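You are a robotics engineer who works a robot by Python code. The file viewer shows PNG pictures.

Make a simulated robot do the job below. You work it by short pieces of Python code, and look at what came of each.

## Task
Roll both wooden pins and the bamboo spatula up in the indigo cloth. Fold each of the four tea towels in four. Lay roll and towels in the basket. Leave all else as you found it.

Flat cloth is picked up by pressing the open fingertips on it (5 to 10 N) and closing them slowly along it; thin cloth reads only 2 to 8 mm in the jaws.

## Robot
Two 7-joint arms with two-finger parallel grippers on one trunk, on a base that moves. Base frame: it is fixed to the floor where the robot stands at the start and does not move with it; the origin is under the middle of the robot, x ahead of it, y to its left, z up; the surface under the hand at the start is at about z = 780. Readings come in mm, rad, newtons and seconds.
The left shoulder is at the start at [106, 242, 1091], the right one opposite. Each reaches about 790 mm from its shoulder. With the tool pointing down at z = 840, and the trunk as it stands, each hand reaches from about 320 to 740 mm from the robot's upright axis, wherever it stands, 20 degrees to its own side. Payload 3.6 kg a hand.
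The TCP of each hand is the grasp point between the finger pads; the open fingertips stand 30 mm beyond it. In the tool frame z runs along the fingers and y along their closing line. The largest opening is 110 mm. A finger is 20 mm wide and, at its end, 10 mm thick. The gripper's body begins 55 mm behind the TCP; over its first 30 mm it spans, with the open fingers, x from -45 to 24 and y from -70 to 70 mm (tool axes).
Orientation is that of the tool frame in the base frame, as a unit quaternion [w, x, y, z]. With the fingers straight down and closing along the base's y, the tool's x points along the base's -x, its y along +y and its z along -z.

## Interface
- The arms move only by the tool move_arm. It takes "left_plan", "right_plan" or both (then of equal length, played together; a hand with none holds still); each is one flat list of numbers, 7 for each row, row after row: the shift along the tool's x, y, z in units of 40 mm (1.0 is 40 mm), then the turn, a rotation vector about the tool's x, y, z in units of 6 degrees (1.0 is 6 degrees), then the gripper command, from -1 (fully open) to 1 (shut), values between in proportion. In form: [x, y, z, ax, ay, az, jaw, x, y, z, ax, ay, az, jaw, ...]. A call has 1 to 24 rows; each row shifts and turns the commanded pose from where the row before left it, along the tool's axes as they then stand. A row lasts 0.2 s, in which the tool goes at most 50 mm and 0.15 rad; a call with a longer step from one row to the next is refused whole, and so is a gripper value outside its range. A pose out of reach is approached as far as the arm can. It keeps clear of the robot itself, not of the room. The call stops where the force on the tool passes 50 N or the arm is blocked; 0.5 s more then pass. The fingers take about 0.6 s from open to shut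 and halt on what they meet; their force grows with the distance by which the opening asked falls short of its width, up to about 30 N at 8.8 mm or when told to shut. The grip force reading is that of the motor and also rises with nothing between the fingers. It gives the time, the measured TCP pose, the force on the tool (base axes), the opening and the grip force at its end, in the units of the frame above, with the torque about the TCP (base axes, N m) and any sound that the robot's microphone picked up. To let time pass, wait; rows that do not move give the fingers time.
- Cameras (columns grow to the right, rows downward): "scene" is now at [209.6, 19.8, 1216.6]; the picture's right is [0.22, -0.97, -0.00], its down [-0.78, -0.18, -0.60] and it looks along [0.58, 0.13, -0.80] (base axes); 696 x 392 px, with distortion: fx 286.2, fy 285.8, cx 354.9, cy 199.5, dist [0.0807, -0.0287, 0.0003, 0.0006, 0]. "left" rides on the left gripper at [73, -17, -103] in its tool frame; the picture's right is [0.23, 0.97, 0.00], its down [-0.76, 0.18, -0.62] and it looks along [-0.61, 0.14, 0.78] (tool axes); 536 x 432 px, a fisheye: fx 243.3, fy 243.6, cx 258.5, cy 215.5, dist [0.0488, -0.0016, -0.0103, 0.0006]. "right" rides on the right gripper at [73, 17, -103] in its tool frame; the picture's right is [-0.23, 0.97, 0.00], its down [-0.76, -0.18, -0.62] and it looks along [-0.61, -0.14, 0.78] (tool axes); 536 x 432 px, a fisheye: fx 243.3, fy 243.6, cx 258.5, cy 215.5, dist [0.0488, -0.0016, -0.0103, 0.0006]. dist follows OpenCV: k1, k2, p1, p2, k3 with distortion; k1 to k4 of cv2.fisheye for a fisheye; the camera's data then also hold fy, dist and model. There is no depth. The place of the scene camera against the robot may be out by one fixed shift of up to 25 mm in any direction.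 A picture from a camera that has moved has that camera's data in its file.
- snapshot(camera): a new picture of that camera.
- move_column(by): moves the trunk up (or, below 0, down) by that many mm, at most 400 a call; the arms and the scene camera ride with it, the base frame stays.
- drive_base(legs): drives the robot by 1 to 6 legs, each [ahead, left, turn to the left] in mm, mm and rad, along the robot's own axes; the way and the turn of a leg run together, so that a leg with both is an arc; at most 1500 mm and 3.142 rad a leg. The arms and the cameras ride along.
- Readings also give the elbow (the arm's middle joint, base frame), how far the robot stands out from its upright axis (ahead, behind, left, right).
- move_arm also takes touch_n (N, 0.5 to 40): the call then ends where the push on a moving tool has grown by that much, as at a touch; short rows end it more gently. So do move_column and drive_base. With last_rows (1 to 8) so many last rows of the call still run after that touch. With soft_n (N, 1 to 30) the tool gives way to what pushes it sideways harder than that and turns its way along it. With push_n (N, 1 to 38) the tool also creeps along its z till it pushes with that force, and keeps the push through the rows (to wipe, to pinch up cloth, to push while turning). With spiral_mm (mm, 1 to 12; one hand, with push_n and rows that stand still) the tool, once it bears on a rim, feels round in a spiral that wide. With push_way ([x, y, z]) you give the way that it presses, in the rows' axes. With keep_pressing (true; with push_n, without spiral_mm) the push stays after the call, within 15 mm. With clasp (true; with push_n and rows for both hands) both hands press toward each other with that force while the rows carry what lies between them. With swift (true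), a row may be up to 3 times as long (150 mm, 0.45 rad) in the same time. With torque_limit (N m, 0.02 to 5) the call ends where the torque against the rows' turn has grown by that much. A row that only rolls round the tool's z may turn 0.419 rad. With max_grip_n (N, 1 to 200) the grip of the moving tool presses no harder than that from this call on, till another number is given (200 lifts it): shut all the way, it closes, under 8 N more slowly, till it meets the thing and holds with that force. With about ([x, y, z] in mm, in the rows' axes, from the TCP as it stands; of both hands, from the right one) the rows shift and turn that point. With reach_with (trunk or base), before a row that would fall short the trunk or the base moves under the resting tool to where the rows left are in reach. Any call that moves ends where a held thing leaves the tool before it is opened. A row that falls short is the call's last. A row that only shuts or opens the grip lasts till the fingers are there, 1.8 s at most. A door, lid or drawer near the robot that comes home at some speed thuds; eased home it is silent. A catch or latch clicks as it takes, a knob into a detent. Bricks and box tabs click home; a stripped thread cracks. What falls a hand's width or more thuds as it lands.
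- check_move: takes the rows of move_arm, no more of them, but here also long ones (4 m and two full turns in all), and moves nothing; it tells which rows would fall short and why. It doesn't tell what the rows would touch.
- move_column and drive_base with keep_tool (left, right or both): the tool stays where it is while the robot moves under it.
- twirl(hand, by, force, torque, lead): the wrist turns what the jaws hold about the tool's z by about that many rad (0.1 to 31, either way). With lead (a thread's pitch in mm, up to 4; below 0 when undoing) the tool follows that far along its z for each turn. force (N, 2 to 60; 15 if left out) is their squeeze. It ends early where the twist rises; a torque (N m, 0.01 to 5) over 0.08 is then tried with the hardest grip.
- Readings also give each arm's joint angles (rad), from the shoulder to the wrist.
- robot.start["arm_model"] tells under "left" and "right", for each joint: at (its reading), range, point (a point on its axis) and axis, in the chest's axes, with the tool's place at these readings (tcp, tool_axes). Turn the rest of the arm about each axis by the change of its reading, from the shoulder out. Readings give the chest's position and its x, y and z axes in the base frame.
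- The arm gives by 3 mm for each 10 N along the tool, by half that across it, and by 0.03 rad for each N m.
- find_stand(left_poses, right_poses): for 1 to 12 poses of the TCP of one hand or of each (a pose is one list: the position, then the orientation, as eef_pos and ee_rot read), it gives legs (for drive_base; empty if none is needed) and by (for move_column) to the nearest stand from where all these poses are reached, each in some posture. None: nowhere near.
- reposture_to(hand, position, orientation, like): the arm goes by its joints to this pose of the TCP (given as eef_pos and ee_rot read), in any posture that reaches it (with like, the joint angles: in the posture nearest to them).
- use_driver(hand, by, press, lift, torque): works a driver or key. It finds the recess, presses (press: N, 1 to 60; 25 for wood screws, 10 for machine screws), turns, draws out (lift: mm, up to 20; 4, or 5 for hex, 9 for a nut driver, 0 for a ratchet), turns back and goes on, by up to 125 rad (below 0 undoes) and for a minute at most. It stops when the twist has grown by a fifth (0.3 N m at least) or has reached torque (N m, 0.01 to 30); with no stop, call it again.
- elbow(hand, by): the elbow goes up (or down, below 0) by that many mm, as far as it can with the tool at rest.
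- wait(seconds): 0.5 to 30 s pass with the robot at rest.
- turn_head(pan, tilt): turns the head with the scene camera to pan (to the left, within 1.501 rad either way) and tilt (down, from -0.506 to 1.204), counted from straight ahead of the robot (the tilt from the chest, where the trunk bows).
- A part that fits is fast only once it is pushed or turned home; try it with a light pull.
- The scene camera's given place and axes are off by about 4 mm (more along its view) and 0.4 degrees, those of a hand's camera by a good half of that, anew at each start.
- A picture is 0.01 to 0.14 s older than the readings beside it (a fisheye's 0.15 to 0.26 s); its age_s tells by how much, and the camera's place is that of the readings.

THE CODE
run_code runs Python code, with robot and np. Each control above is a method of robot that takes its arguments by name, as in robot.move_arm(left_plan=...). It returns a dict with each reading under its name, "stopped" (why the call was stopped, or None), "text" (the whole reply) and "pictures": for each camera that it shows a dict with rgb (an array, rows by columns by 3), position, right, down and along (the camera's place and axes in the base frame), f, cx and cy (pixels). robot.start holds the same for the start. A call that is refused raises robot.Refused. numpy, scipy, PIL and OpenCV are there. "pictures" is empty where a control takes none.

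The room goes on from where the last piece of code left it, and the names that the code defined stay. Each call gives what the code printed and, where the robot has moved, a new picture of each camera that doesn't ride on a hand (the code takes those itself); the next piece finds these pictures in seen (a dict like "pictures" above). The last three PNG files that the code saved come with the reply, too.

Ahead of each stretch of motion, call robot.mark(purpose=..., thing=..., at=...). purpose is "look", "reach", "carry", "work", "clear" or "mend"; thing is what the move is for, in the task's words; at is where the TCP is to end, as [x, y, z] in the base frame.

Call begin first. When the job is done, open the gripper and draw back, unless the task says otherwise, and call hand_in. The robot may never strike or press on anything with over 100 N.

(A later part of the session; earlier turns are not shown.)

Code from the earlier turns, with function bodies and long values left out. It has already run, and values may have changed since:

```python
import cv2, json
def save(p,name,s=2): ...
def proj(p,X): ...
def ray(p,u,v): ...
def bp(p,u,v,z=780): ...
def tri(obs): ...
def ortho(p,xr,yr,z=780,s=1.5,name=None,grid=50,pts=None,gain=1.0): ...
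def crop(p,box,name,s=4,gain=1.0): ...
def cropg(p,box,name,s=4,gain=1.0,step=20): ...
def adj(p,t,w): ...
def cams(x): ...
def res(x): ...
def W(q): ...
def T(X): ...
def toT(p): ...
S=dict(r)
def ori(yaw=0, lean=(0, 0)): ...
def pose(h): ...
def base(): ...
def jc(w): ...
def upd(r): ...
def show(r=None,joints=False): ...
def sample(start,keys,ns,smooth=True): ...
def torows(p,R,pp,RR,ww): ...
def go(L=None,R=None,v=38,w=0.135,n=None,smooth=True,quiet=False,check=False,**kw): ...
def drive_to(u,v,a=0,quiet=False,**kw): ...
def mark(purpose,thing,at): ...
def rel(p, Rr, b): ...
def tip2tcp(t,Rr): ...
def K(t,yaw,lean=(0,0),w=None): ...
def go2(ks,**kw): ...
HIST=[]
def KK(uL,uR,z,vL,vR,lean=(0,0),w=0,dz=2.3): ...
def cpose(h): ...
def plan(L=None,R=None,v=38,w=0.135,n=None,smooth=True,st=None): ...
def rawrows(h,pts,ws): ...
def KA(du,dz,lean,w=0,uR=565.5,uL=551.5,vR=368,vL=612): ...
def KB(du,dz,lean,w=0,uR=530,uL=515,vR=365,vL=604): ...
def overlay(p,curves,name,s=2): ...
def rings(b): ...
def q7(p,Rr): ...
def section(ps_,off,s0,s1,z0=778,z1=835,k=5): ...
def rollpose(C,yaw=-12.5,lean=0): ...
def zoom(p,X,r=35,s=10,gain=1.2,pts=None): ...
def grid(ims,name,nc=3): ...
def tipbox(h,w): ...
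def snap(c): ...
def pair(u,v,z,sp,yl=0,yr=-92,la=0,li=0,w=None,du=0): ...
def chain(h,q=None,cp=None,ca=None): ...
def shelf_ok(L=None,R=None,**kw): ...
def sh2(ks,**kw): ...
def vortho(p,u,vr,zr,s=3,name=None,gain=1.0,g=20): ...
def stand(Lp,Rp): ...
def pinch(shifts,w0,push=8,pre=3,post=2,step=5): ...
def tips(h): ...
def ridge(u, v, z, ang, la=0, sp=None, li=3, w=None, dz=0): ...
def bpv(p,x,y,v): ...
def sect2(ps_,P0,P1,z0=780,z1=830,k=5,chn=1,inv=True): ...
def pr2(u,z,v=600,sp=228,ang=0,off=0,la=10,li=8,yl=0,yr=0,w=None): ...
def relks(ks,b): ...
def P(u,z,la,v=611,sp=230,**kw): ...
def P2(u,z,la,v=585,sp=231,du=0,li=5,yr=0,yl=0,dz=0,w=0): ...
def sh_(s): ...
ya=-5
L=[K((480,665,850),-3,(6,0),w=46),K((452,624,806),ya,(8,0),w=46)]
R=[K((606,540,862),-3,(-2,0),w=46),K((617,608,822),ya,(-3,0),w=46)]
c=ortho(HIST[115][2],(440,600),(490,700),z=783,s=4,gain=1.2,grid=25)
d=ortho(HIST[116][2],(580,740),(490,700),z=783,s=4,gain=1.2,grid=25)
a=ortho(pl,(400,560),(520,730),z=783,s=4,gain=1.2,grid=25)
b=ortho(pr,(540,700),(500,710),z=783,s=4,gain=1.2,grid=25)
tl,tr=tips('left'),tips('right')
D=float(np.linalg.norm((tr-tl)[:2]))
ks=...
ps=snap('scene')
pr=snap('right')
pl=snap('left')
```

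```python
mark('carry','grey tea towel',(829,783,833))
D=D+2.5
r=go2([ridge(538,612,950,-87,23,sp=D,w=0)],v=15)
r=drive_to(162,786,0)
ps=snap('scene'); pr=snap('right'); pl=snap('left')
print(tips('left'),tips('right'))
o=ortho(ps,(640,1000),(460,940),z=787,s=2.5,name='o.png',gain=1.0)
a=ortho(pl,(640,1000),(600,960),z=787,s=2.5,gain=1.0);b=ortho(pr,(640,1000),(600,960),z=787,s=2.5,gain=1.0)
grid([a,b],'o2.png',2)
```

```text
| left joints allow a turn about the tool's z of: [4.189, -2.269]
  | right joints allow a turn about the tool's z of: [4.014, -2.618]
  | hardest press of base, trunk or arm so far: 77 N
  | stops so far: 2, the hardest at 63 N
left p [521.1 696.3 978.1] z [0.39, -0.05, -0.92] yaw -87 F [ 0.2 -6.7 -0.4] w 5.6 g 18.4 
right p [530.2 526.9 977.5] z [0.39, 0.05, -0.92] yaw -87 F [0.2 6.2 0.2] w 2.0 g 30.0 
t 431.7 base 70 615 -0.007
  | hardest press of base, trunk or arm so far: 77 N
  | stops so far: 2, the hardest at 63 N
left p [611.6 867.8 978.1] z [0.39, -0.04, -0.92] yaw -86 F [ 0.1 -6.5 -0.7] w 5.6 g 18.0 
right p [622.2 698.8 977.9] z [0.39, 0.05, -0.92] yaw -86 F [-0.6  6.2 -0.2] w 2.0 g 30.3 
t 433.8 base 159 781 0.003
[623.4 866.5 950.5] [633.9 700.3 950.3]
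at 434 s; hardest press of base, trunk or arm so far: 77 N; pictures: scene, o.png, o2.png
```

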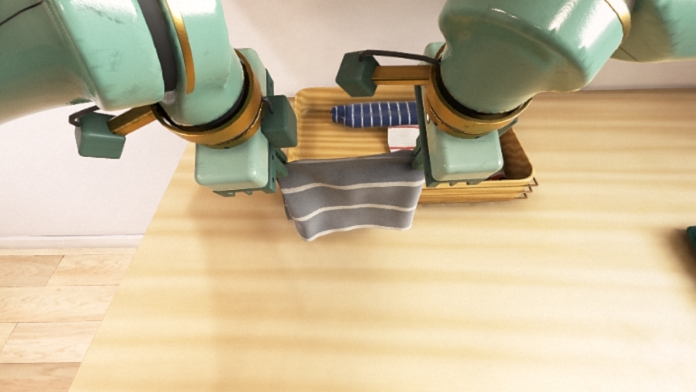

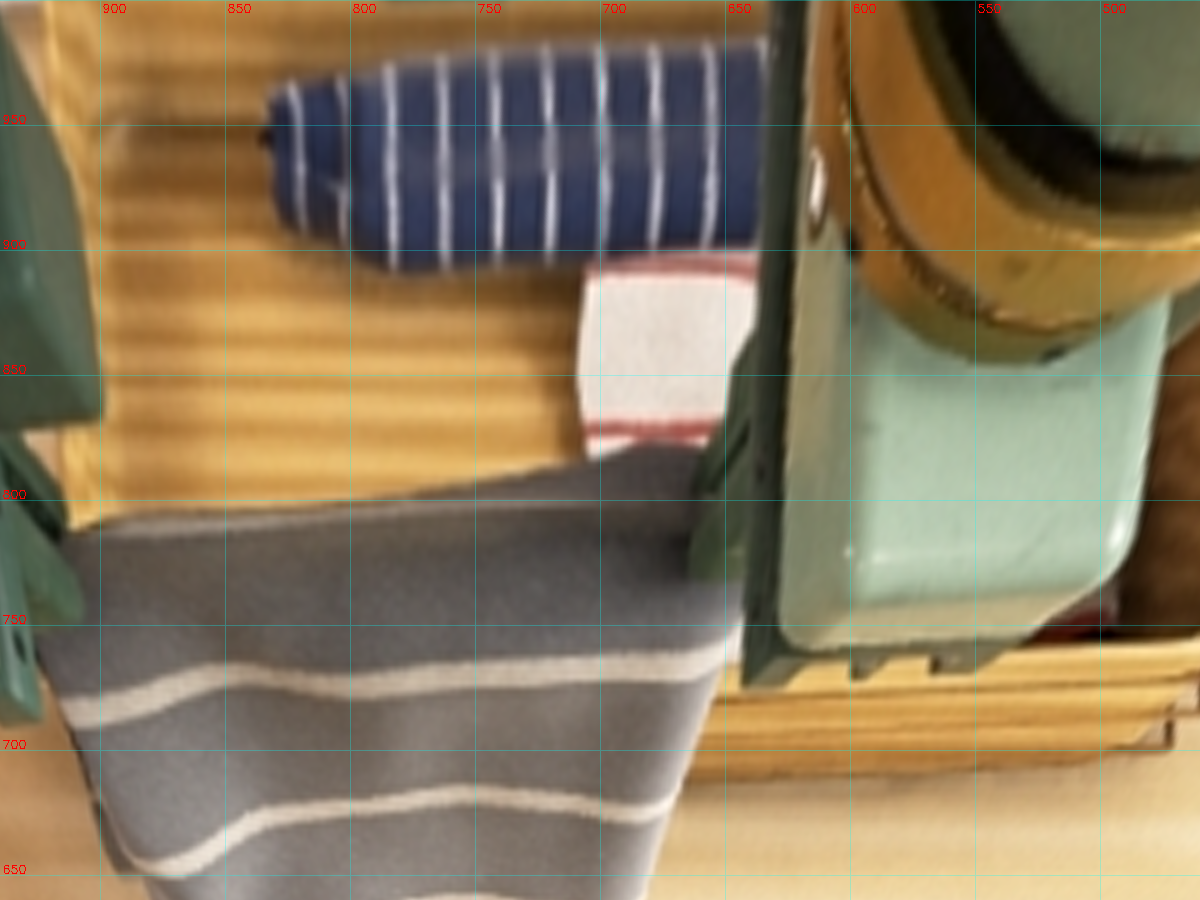

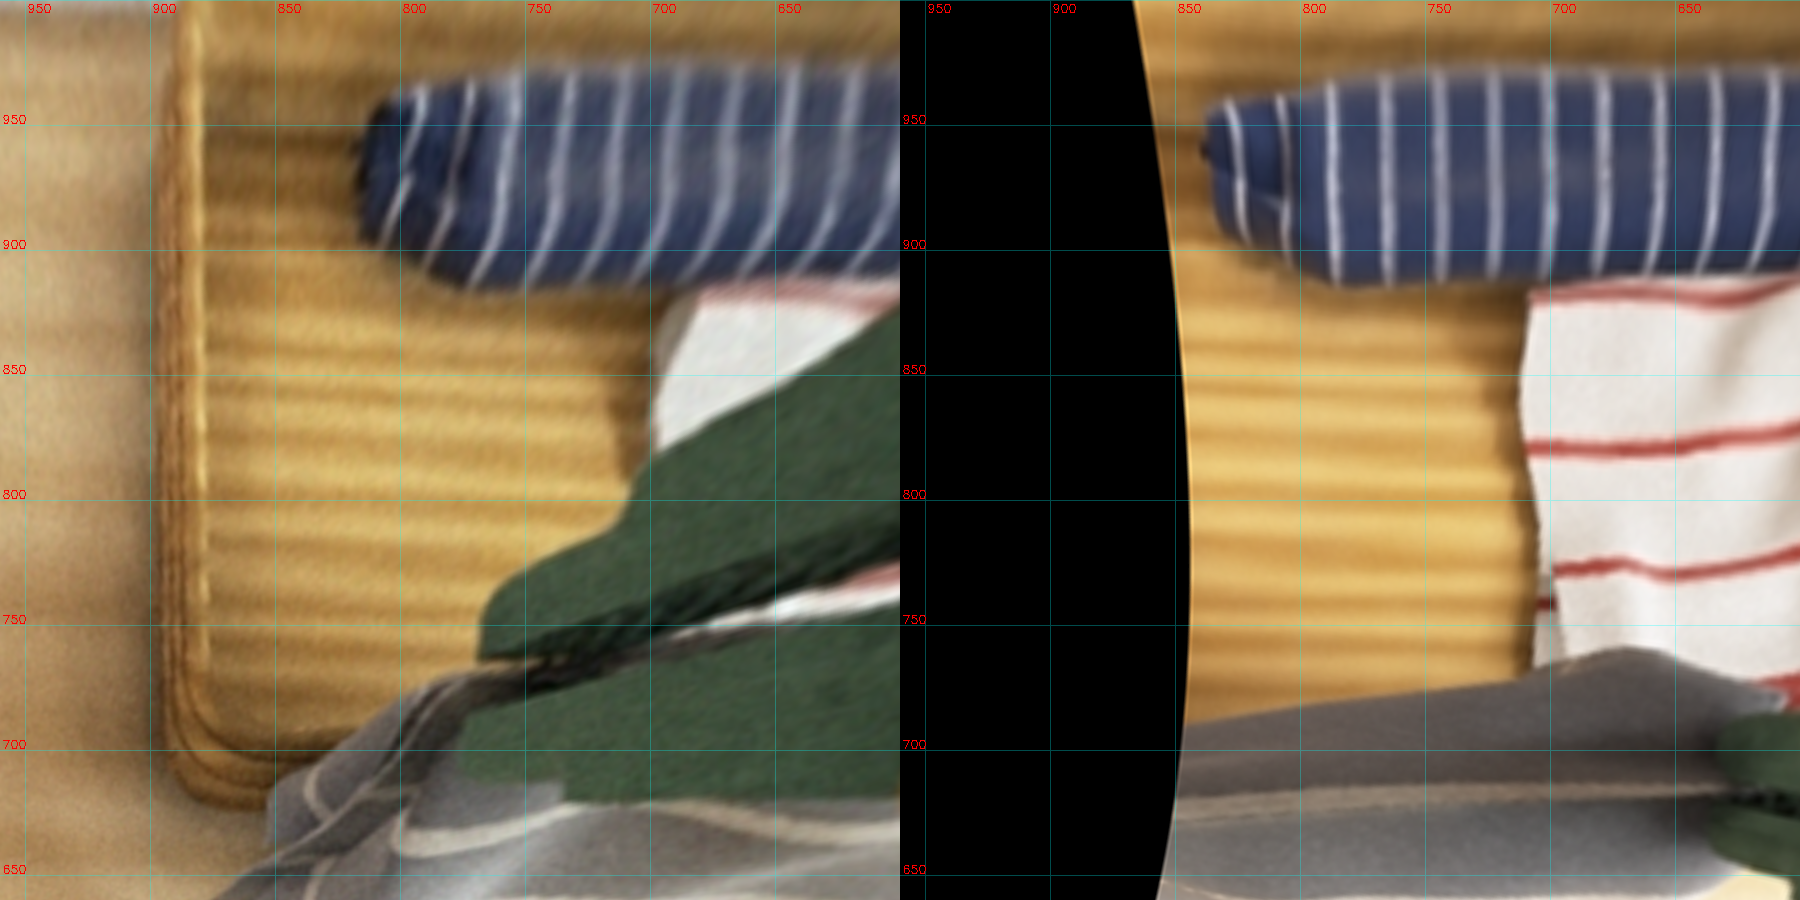

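```python
D=D-3
V=778
ks=[ridge(668,781,934,-87,24,sp=D,w=0),ridge(724,V,920,-87,23,sp=D,w=0),ridge(780,V,884,-87,17,sp=D,w=0),ridge(817,V,838,-87,9,sp=D,w=0,dz=-3),ridge(835,V,806,-87,3,sp=D,w=0,dz=-6)]
print(sh2(ks), [np.round(k[0]) for k in ks[-1]]); go2(ks,check=True)
```

```text
48 [array([829., 861., 833.]), array([838., 695., 839.])]
10 rows: every row is in reach
at 436 s; hardest press of base, trunk or arm so far: 77 N; pictures: scene
```

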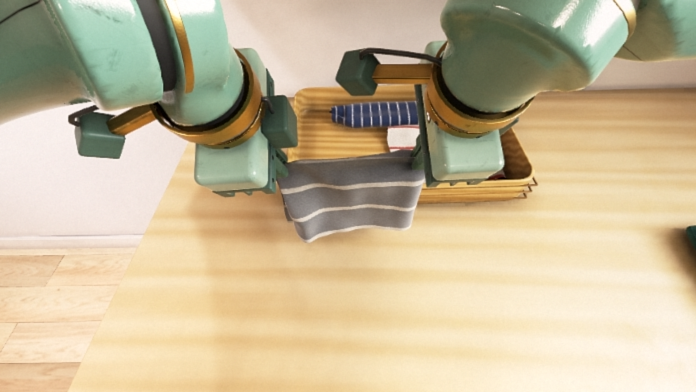

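```python
ks[-1]=ridge(835,V,809,-87,3,sp=D,w=0,dz=-4)
r=go2(ks,v=28)
ps=snap('scene'); pr=snap('right'); pl=snap('left')
save(ps,'s.png',2)
a=ortho(pl,(640,1000),(600,960),z=792,s=2.5,gain=1.0);b=ortho(pr,(640,1000),(600,960),z=792,s=2.5,gain=1.0)
grid([a,b],'o2.png',2)
```

```text
| left joints allow a turn about the tool's z of: [2.618, -3.142]
  | right joints allow a turn about the tool's z of: [4.712, -1.396]
  | hardest press of base, trunk or arm so far: 77 N
  | stops so far: 2, the hardest at 63 N
left p [829.5 861.  837.8] z [0.06, -0.06, -1.0] yaw -87 F [ 0.3 -1.6  0.3] w 5.6 g 18.5 
right p [837.4 696.2 842. ] z [0.05, 0.05, -1.0] yaw -87 F [-0.7  1.4 -0.1] w 2.0 g 30.0 
t 438.7 base 159 780 0.003
at 439 s; hardest press of base, trunk or arm so far: 77 N; pictures: scene, s.png, o2.png
```

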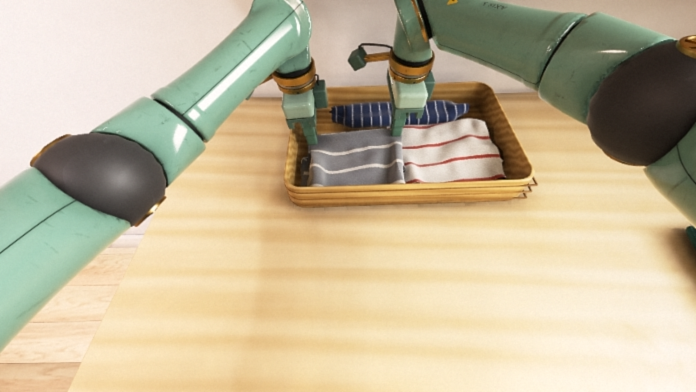

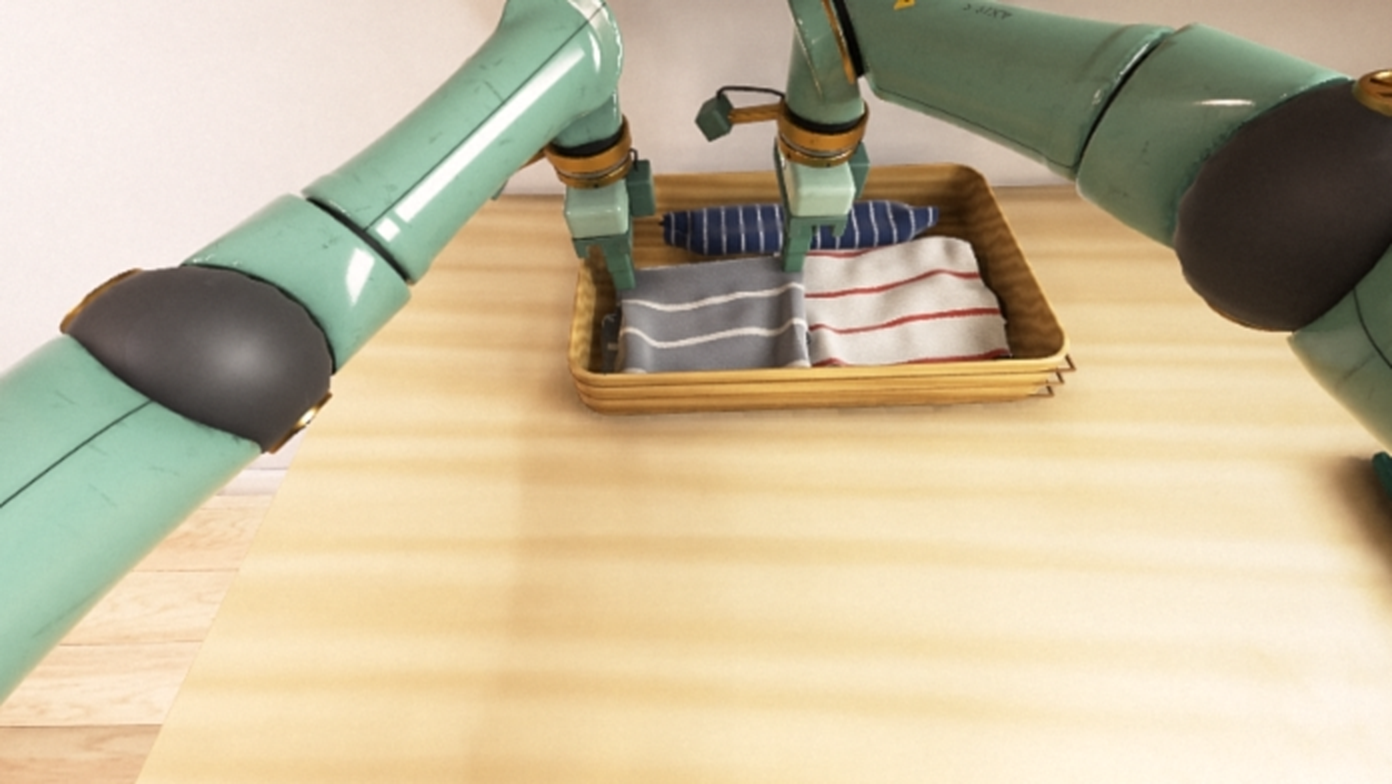

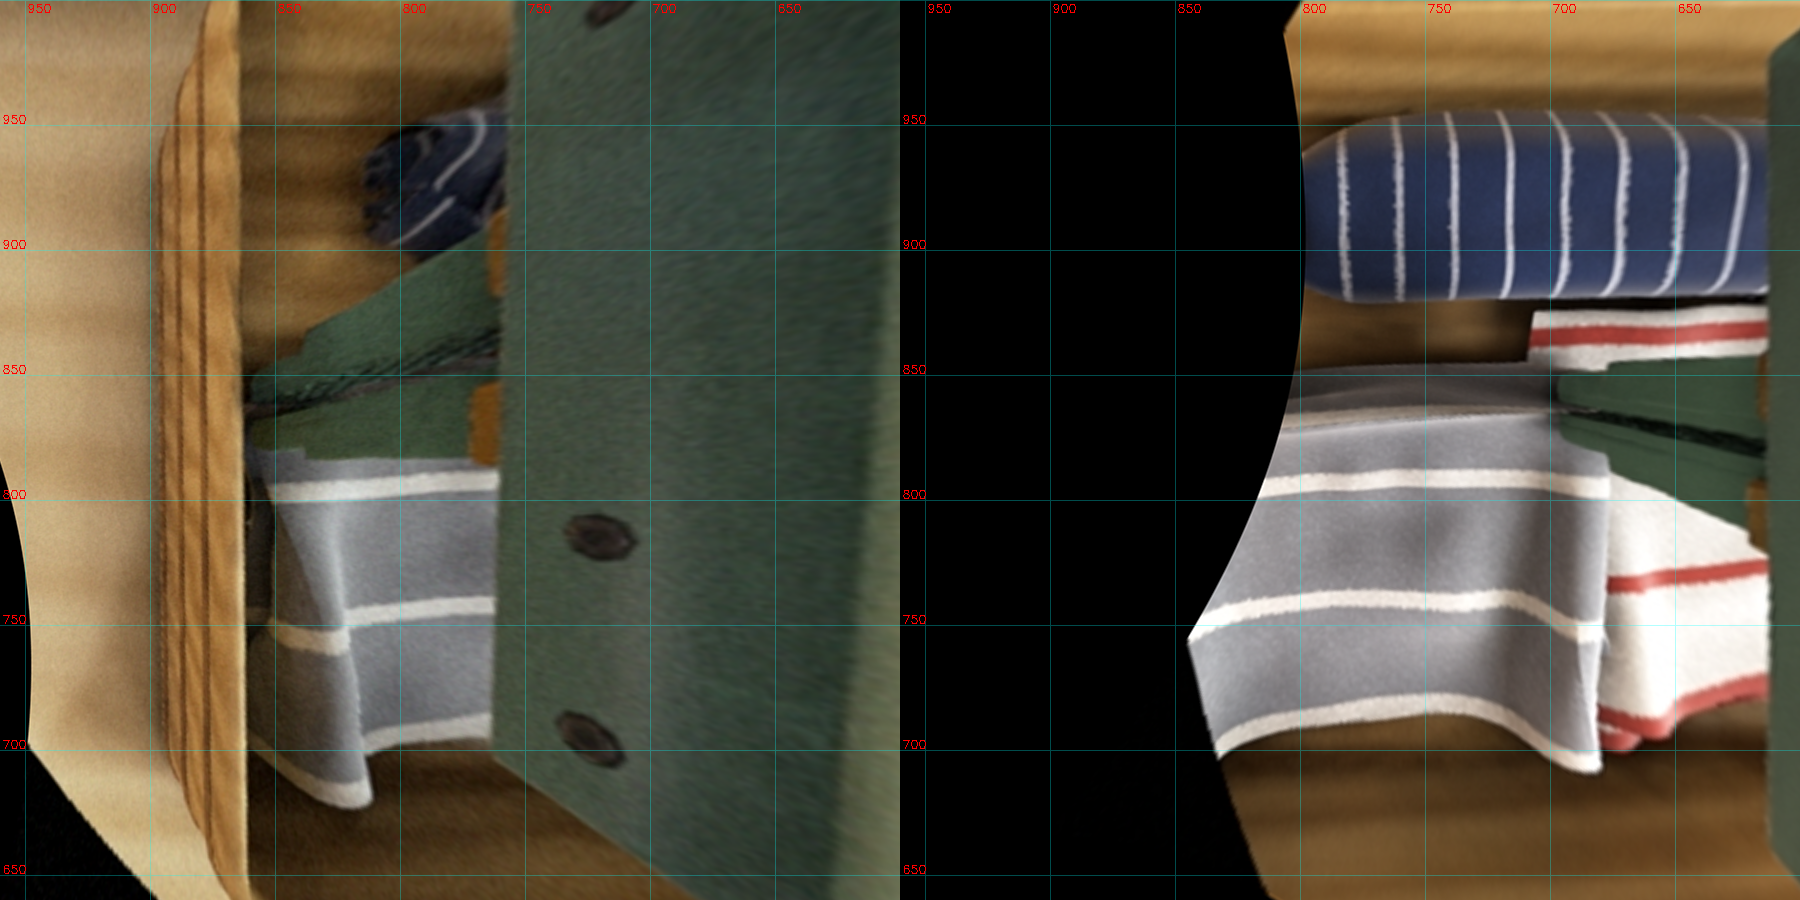

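```python
mark('clear','grey tea towel',(770,780,910))
ks=[ridge(836,V,810,-87,3,sp=D,w=22,dz=-4)]
r=go2(ks,n=2,quiet=True)
ks=[ridge(846,V,824,-87,3,sp=D,w=22,dz=-3),ridge(846,V,850,-87,5,sp=D,w=24),ridge(815,V,878,-70,8,sp=D+30,w=30),
    (K((772,V+110,885),-25,(8,0),w=36),K((785,V-110,885),-25,(8,0),w=36)),(K((755,V+120,880),0,(8,0),w=36),K((755,V-120,880),0,(8,0),w=36))]
print(sh2(ks)); t=go2(ks,check=True)
r=go2(ks,v=30)
ps=snap('scene'); pr=snap('right'); pl=snap('left')
save(ps,'s.png',2)
a=ortho(pl,(660,980),(600,920),z=795,s=2.8,gain=1.0);b=ortho(pr,(660,980),(600,920),z=795,s=2.8,gain=1.0)
grid([a,b],'o2.png',2)
a=ortho(HIST[133][2],(740,1010),(-290,10),z=783,s=3,gain=1.3,grid=25);b=ortho(HIST[135][2],(740,1010),(-290,10),z=783,s=3,gain=1.3,grid=25)
grid([a,b],'o.png',2)
```

```text
Traceback (most recent call last):
  File "code31", line 4, in go2
    def go2(ks,**kw): return go(L=[k[0] for k in ks],R=[k[1] for k in ks],**kw)
                             ~~^^^^^^^^^^^^^^^^^^^^^^^^^^^^^^^^^^^^^^^^^^^^^^^^
  File "code7", line 66, in go
    out=plan(L,R,v,w,n,smooth); N=len(next(iter(out.values()))[0])
  File "code40", line 9, in plan
    return _plan(L,R,v,w,n,smooth,st)
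  File "code7", line 55, in plan
    if n is not None: ns=np.array([max(a,b or 0) for a,b in zip(ns,n)])
                                                            ~~~^^^^^^
TypeError: 'int' object is not iterable
at 439 s; hardest press of base, trunk or arm so far: 77 N; pictures: none, as the robot has not moved
```

```python
ks=[ridge(836,V,810,-87,3,sp=D,w=22,dz=-4),ridge(846,V,824,-87,3,sp=D,w=22,dz=-3),ridge(846,V,850,-87,5,sp=D,w=24),ridge(815,V,878,-70,8,sp=D+30,w=30),
    (K((772,V+110,885),-25,(8,0),w=36),K((785,V-110,885),-25,(8,0),w=36)),(K((755,V+120,880),0,(8,0),w=36),K((755,V-120,880),0,(8,0),w=36))]
nn=[3,1,1,None,None,None]
print(sh2(ks)); t=go2(ks,check=True,n=nn)
assert 'every row is in reach' in t
r=go2(ks,v=30,n=nn)
ps=snap('scene'); pr=snap('right'); pl=snap('left')
save(ps,'s.png',2)
a=ortho(pl,(660,980),(600,920),z=795,s=2.8,gain=1.0);b=ortho(pr,(660,980),(600,920),z=795,s=2.8,gain=1.0)
grid([a,b],'o2.png',2)
a=ortho(HIST[133][2],(740,1010),(-290,10),z=783,s=3,gain=1.3,grid=25);b=ortho(HIST[135][2],(740,1010),(-290,10),z=783,s=3,gain=1.3,grid=25)
grid([a,b],'o.png',2)
```

```text
55
18 rows: every row is in reach
  | left joints allow a turn about the tool's z of: [5.061, -1.396]
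  | right joints allow a turn about the tool's z of: [5.934, -0.349]
  | hardest press of base, trunk or arm so far: 77 N
  | stops so far: 2, the hardest at 63 N
left p [751.  897.2 908.8] z [0.13, 0.01, -0.99] yaw 0 F [-0.4  0.3 -0.5] w 36.0 g 0.1 
right p [751.3 658.1 909. ] z [0.13, 0.0, -0.99] yaw -0 F [3.2 1.2 1.2] w 36.0 g 0.1 
t 443.1 base 159 780 0.003
at 443 s; hardest press of base, trunk or arm so far: 77 N; pictures: scene, s.png, o2.png, o.png
```

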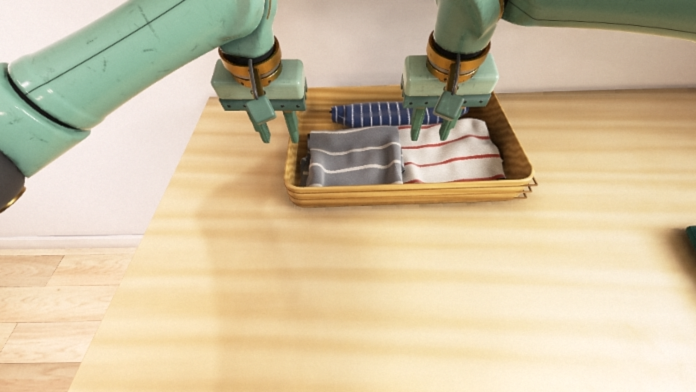

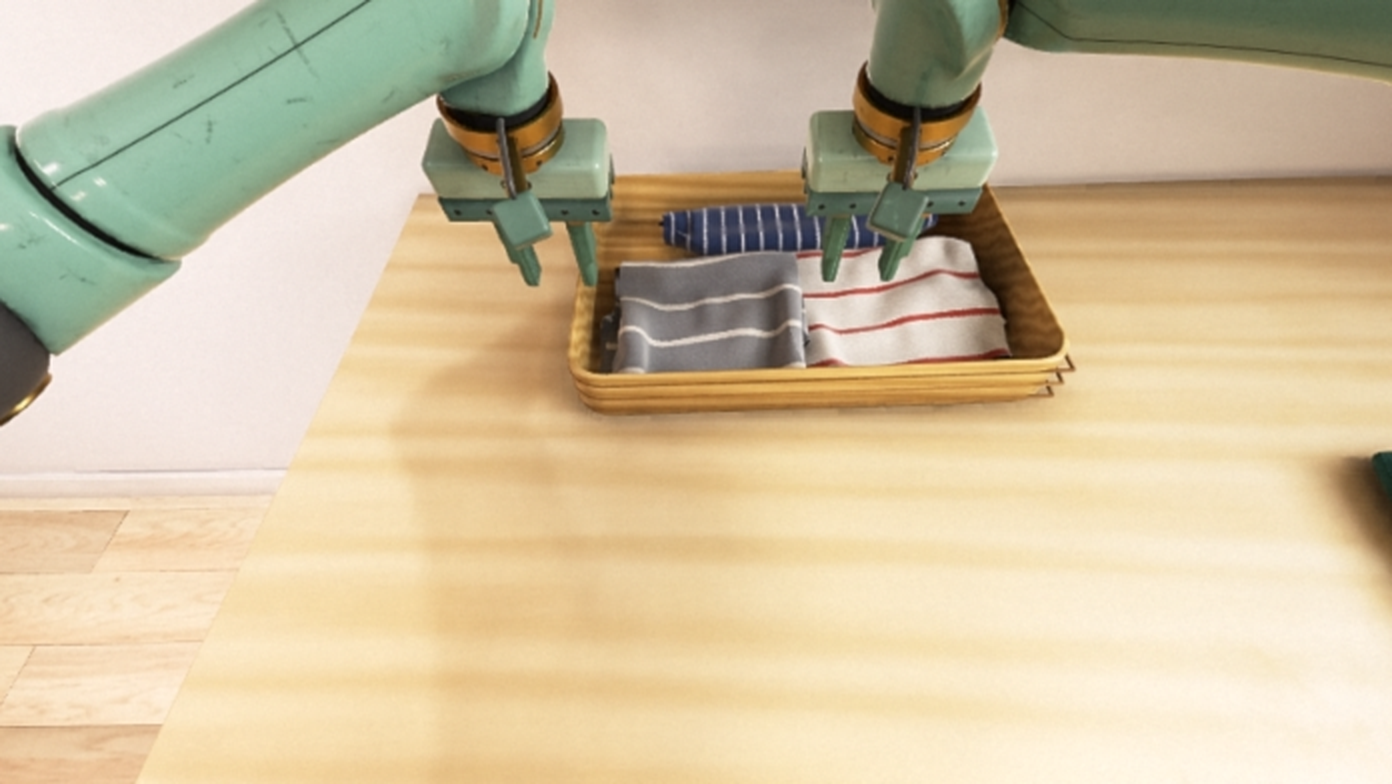

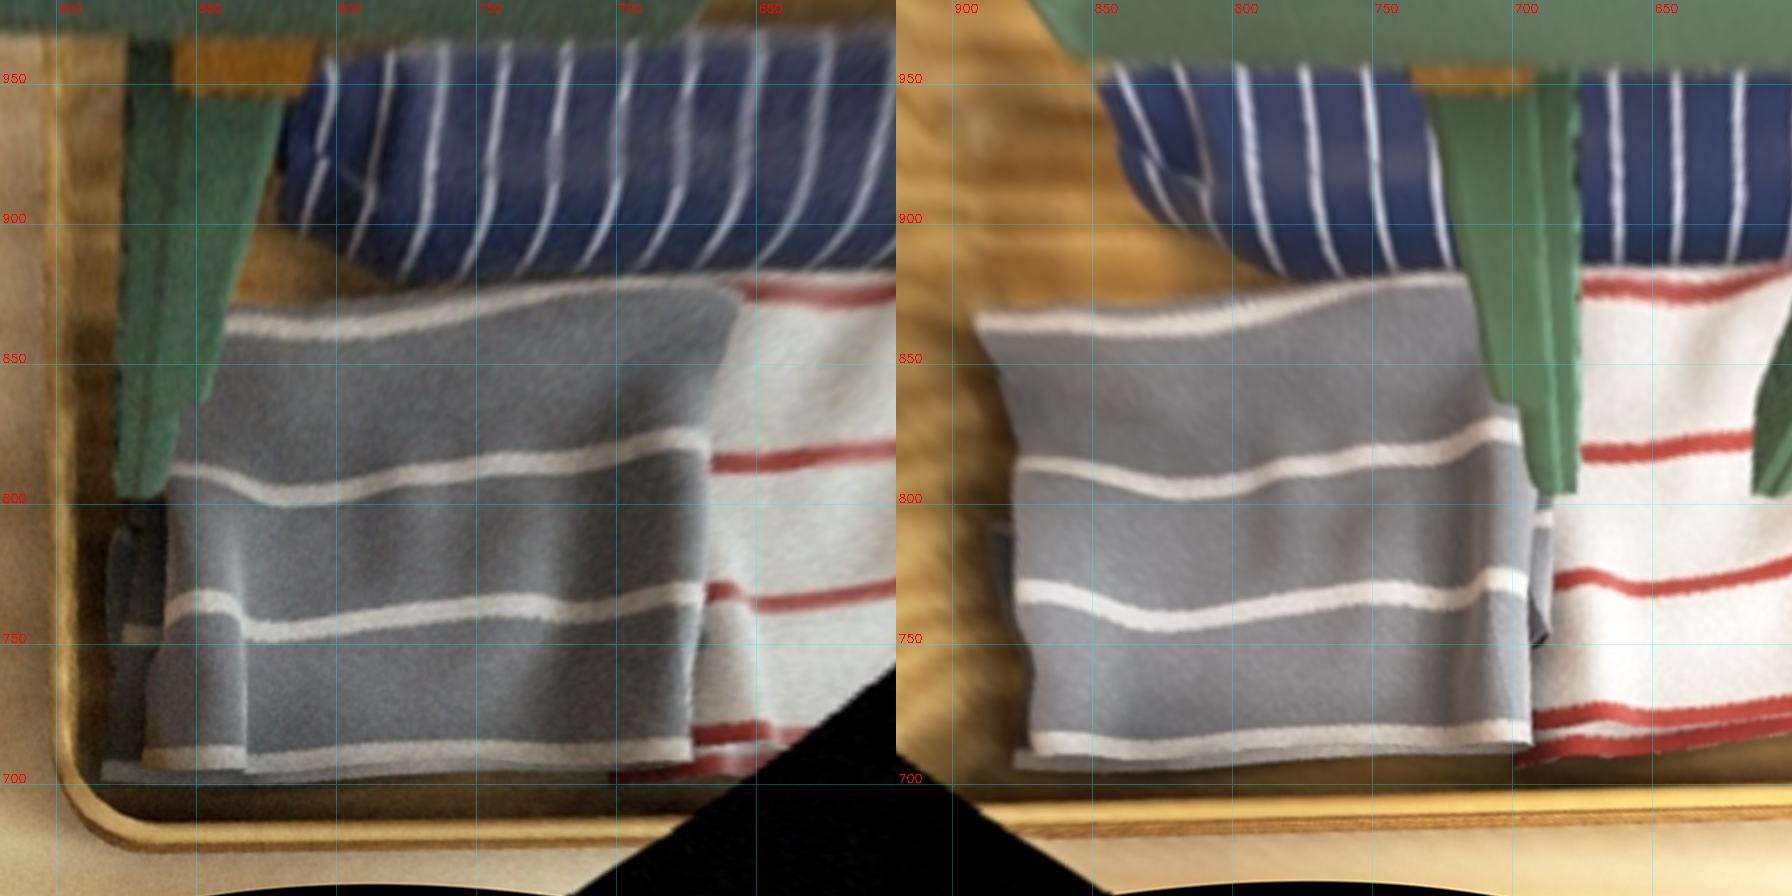

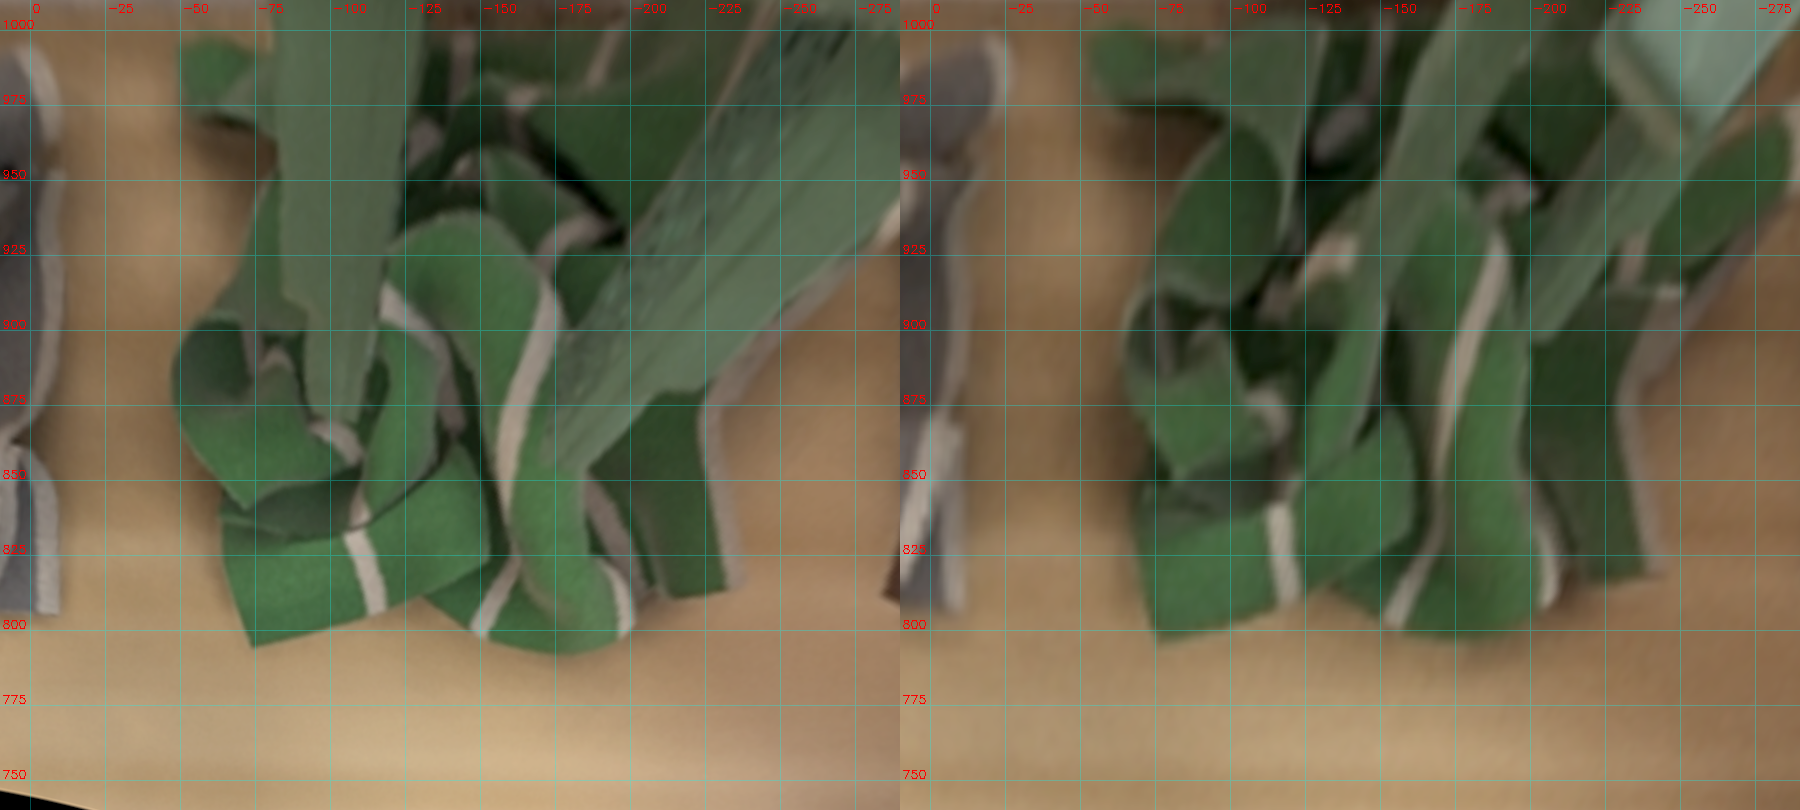

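```python
p=HIST[143][2]
for px in [(668,90),(695,112),(600,90)]: print(px,np.round(bp(p,*px,z=780)))
print({k:v for k,v in S.items() if k!='pictures' and k!='text'}.keys())
print(r['text'])
print([ (i,c,round(t),np.round(p['position']).tolist(),np.round(p['along'],2).tolist()) for i,(c,t,p) in enumerate(HIST[:12])])
```

```text
(668, 90) [1023. -655.  780.]
(695, 112) [ 941. -665.  780.]
(600, 90) [1027. -502.  780.]
dict_keys(['stopped', 'time', 'left_eef_pos', 'left_ee_rot', 'left_wrist_force', 'left_moment', 'left_grip_width', 'left_grasp_force', 'left_joint angles', 'left_elbow', 'right_eef_pos', 'right_ee_rot', 'right_wrist_force', 'right_moment', 'right_grip_width', 'right_grasp_force', 'right_joint angles', 'right_elbow', 'trunk travel left (down, up)', 'robot x, y, heading', 'stands out', 'chest position', 'chest axes', 'head pan, tilt', "left joints allow a turn about the tool's z of", "right joints allow a turn about the tool's z of", 'stopped in row 4 (right hand)', 'stopped in row 7 (left hand)', 'left_mean force', 'right_mean force', 'right_still pressing with', 'stopped in row 6 (right hand)', 'stopped in row 7 (right hand)', 'right hand out of reach, approached as far as the arm can', 'stopped in row 8 (left hand)', 'stops so far', 'stopped in row 9 (right hand)', 'stopped in row 4 (left hand)', 'the left wrist leant on something, up to 55 N', 'hardest press of base, trunk or arm so far', 'stopped in row 3 (right hand)'])
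time: 443.1
left_eef_pos: [683.6, 949.6, 908.8]
left_ee_rot: [0.067, -0.039, 0.997, 0.006]
left_wrist_force: [-0.4, 0.3, -0.5]
left_moment: [-0.1, -0.06, -0.04]
left_grip_width: 36.0
left_grasp_force: 0.1
left_joint angles: [1.564, 0.394, -1.173, 1.513, 1.986, -2.234, 1.805]
left_elbow: [474.0, 1158.0, 1025.9]
right_eef_pos: [701.3, 711.1, 909.0]
right_ee_rot: [0.066, -0.035, 0.997, 0.004]
right_wrist_force: [3.1, 1.4, 1.2]
right_moment: [-0.19, 0.43, -0.01]
right_grip_width: 36.0
right_grasp_force: 0.1
right_joint angles: [1.963, 0.476, -1.759, 1.536, -2.051, 1.662, -2.581]
right_elbow: [523.0, 463.9, 1126.9]
left joints allow a turn about the tool's z of: [5.061, -1.396]
right joints allow a turn about the tool's z of: [5.934, -0.349]
trunk travel left (down, up): [-207.0, 556.0]
robot x, y, heading: [101.7, 789.9, 0.076]
stands out: [630.0, 310.0, 410.0, 430.0]
chest position: [190.4, 799.2, 1094.2]
chest axes: [[0.9672, 0.0733, -0.2433], [-0.0755, 0.9971, -0.0001], [0.2426, 0.0184, 0.97]]
head pan, tilt: [0.0, 0.949]
hardest press of base, trunk or arm so far: 77 N
stops so far: 2, the hardest at 63 N
[(0, 'right', 94, [564.0, 468.0, 944.0], [-0.15, -0.61, -0.78]), (1, 'left', 94, [528.0, 643.0, 942.0], [0.14, -0.61, -0.78]), (2, 'scene', 94, [231.0, 383.0, 1212.0], [0.58, 0.03, -0.81]), (3, 'right', 98, [515.0, 425.0, 916.0], [-0.14, -0.61, -0.78]), (4, 'left', 98, [473.0, 678.0, 919.0], [0.14, -0.61, -0.78]), (5, 'scene', 98, [231.0, 383.0, 1212.0], [0.58, 0.03, -0.81]), (6, 'right', 100, [487.0, 427.0, 919.0], [-0.14, -0.61, -0.78]), (7, 'left', 100, [424.0, 679.0, 920.0], [0.14, -0.61, -0.78]), (8, 'scene', 100, [230.0, 383.0, 1212.0], [0.58, 0.03, -0.81]), (9, 'right', 105, [457.0, 442.0, 920.0], [-0.14, -0.61, -0.78]), (10, 'left', 105, [425.0, 659.0, 922.0], [0.14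, -0.61, -0.78]), (11, 'scene', 105, [231.0, 384.0, 1212.0], [0.58, 0.03, -0.81])]
at 443 s; hardest press of base, trunk or arm so far: 77 N; pictures: none, as the robot has not moved
```

```python
mark('reach','green tea towel',(800,-92,815))
r=drive_to(170,-105,0)
ps=snap('scene'); pr=snap('right'); pl=snap('left')
save(ps,'s.png',2)
a=ortho(pl,(740,1010),(-290,10),z=783,s=3,gain=1.4,grid=25);b=ortho(pr,(740,1010),(-290,10),z=783,s=3,gain=1.4,grid=25)
grid([a,b],'o.png',2)
grid([cv2.resize(pl['rgb'],None,fx=1.6,fy=1.6,interpolation=cv2.INTER_CUBIC),cv2.resize(pr['rgb'],None,fx=1.6,fy=1.6,interpolation=cv2.INTER_CUBIC)],'h.png',2)
print(tips('left'),tips('right'))
```

```text
| hardest press of base, trunk or arm so far: 77 N
  | stops so far: 2, the hardest at 63 N
left p [768.2  21.8 909. ] z [0.13, 0.01, -0.99] yaw 1 F [-0.1 -0.1 -0.3] w 36.0 g 0.0 
right p [ 773.3 -217.7  909.4] z [0.13, 0.01, -0.99] yaw 1 F [3.2 1.1 1.3] w 36.0 g 0.1 
t 447.7 base 180 -105 0.024
[772.3  22.2 879.3] [ 777.2 -217.5  879.7]
at 448 s; hardest press of base, trunk or arm so far: 77 N; pictures: scene, s.png, o.png, h.png
```

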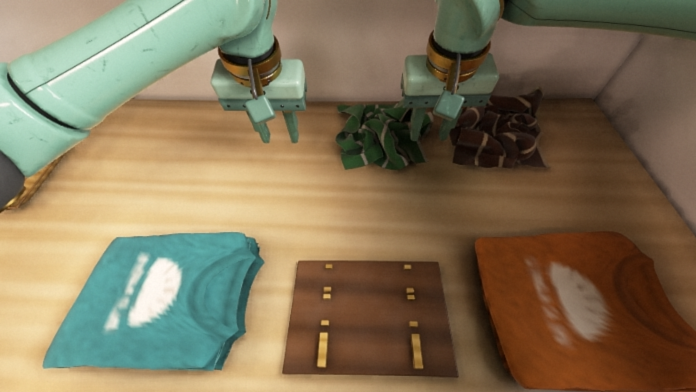

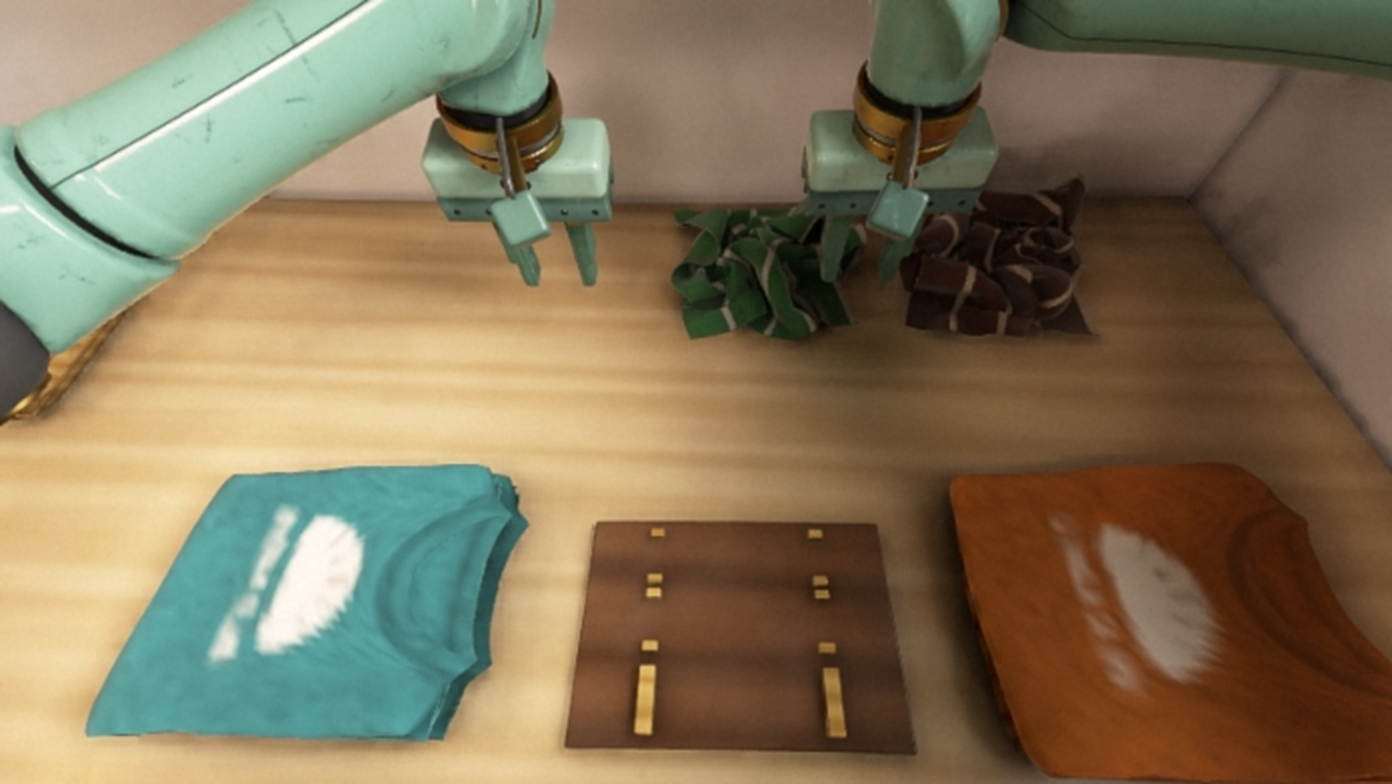

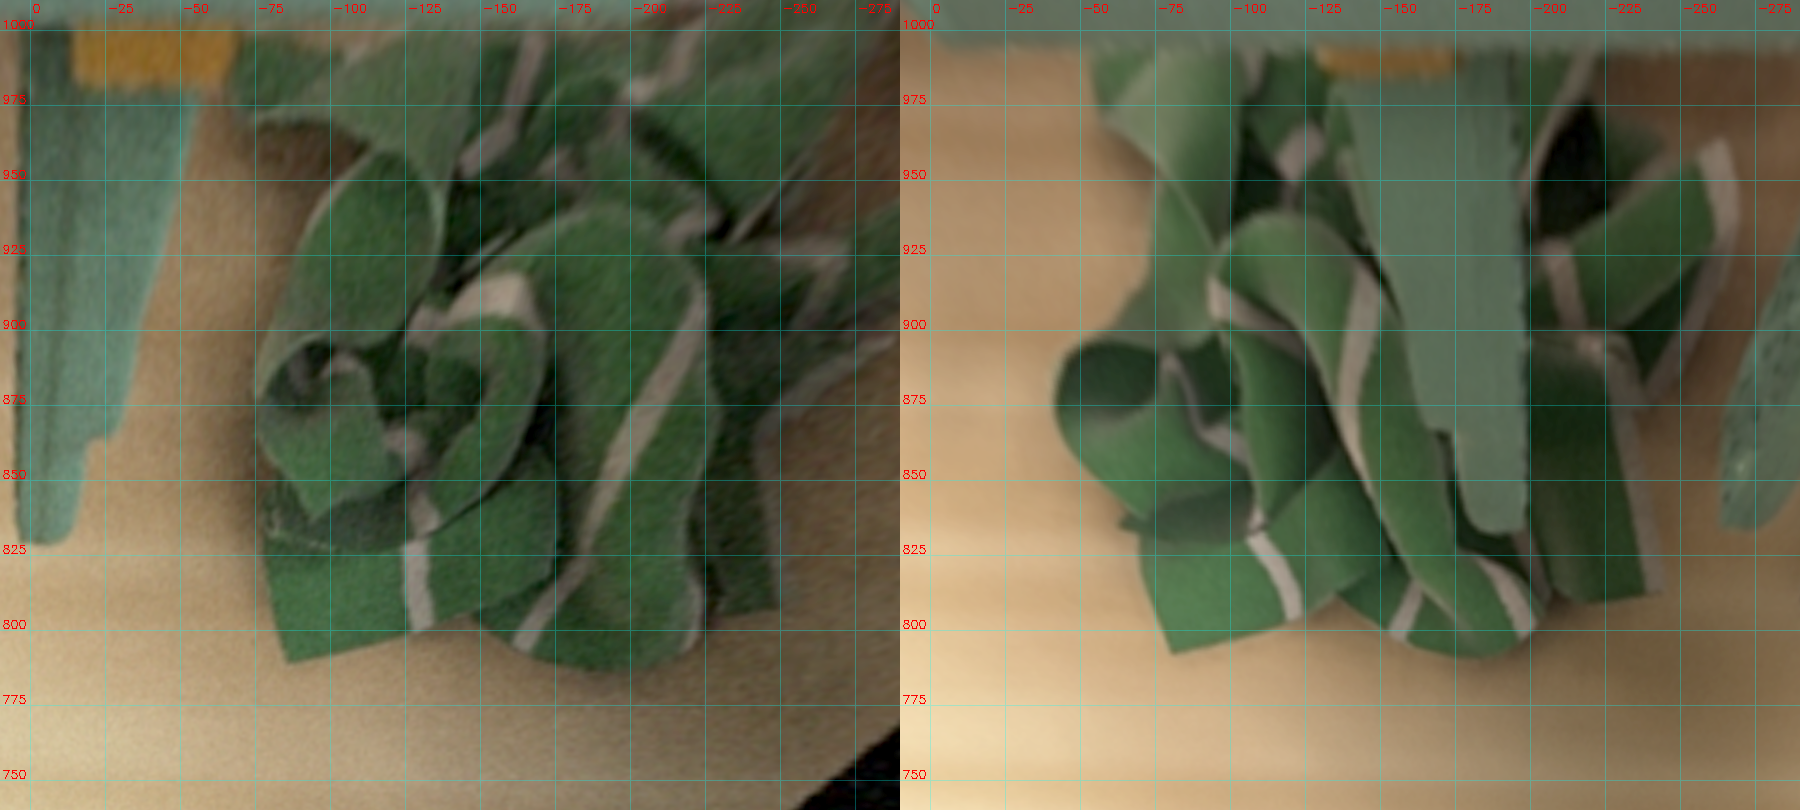

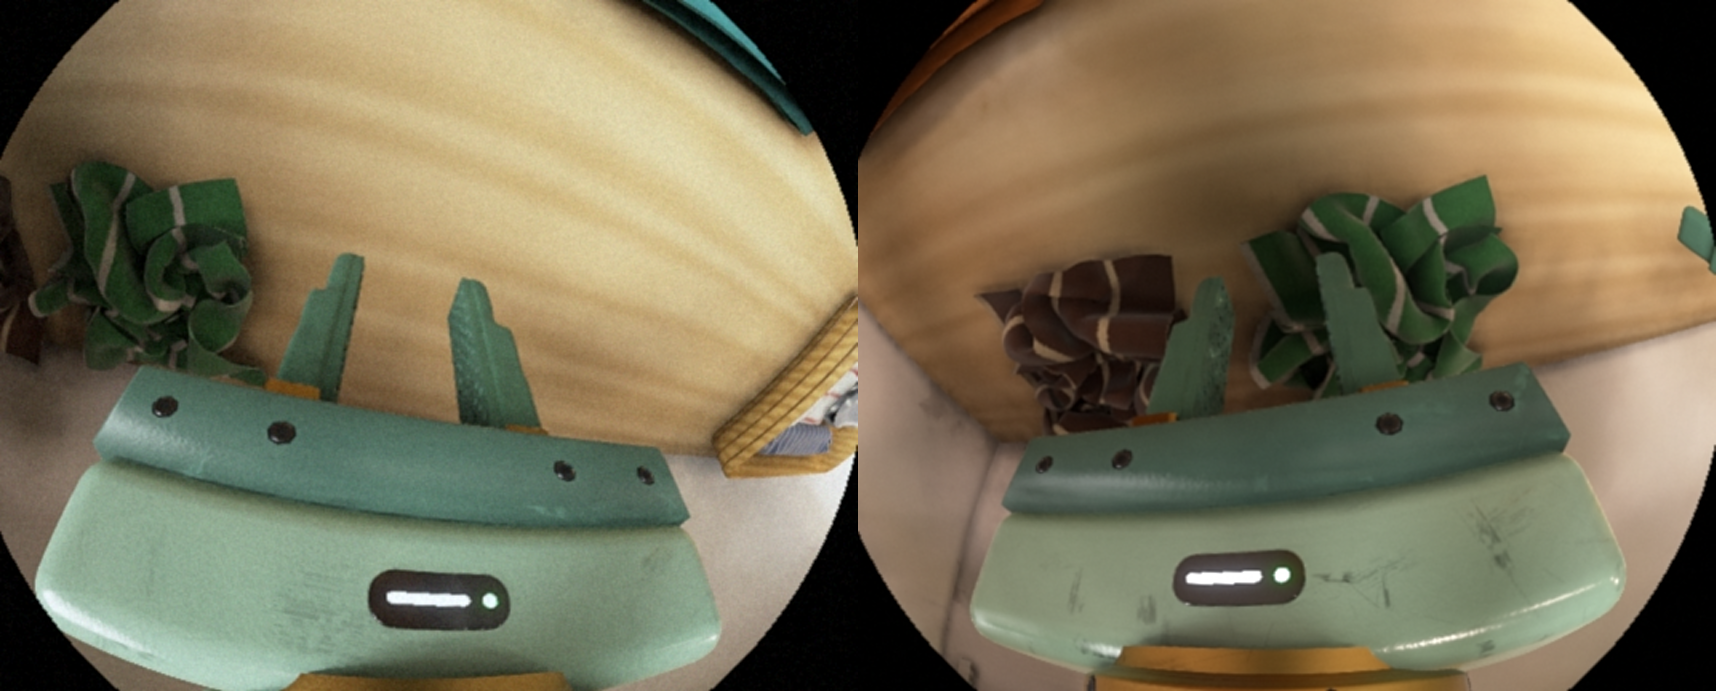

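```python
L=[K((785,-70,850),10,(5,0),w=34),K((794,-102,803),15,(0,0),w=34)]
R=[K((780,-262,868),3,(6,0),w=34),K((785,-275,850),6,(4,0),w=34)]
go(L=L,R=R,check=True)
r=go(L=L,R=R,v=32)
pl=snap('left'); pr=snap('right')
a=ortho(pl,(750,890),(-170,-30),z=784,s=6,gain=1.5,grid=10);b=ortho(pr,(750,890),(-310,-170),z=784,s=6,gain=1.5,grid=10)
grid([a,b],'o.png',2)
print(S['right_elbow'],T(np.array(S['right_elbow'])),S['stands out'])
```

```text
5 rows: every row is in reach
  | left joints allow a turn about the tool's z of: [4.712, -1.222]
  | right joints allow a turn about the tool's z of: [6.283, -0.175]
  | hardest press of base, trunk or arm so far: 77 N
  | stops so far: 2, the hardest at 63 N
left p [ 794.1 -100.4  833.3] z [-0.01, -0.0, -1.0] yaw 15 F [-0.2  0.6 -0.1] w 33.0 g 0.1 
right p [ 782.9 -273.9  880.1] z [0.07, -0.0, -1.0] yaw 6 F [3.3 1.1 1.3] w 33.0 g 0.1 
t 449.4 base 180 -104 0.024
[604.9, -437.9, 1115.0] [ 571.4 -480.9 1115. ] [670.0, 310.0, 300.0, 460.0]
at 449 s; hardest press of base, trunk or arm so far: 77 N; pictures: scene, o.png
```

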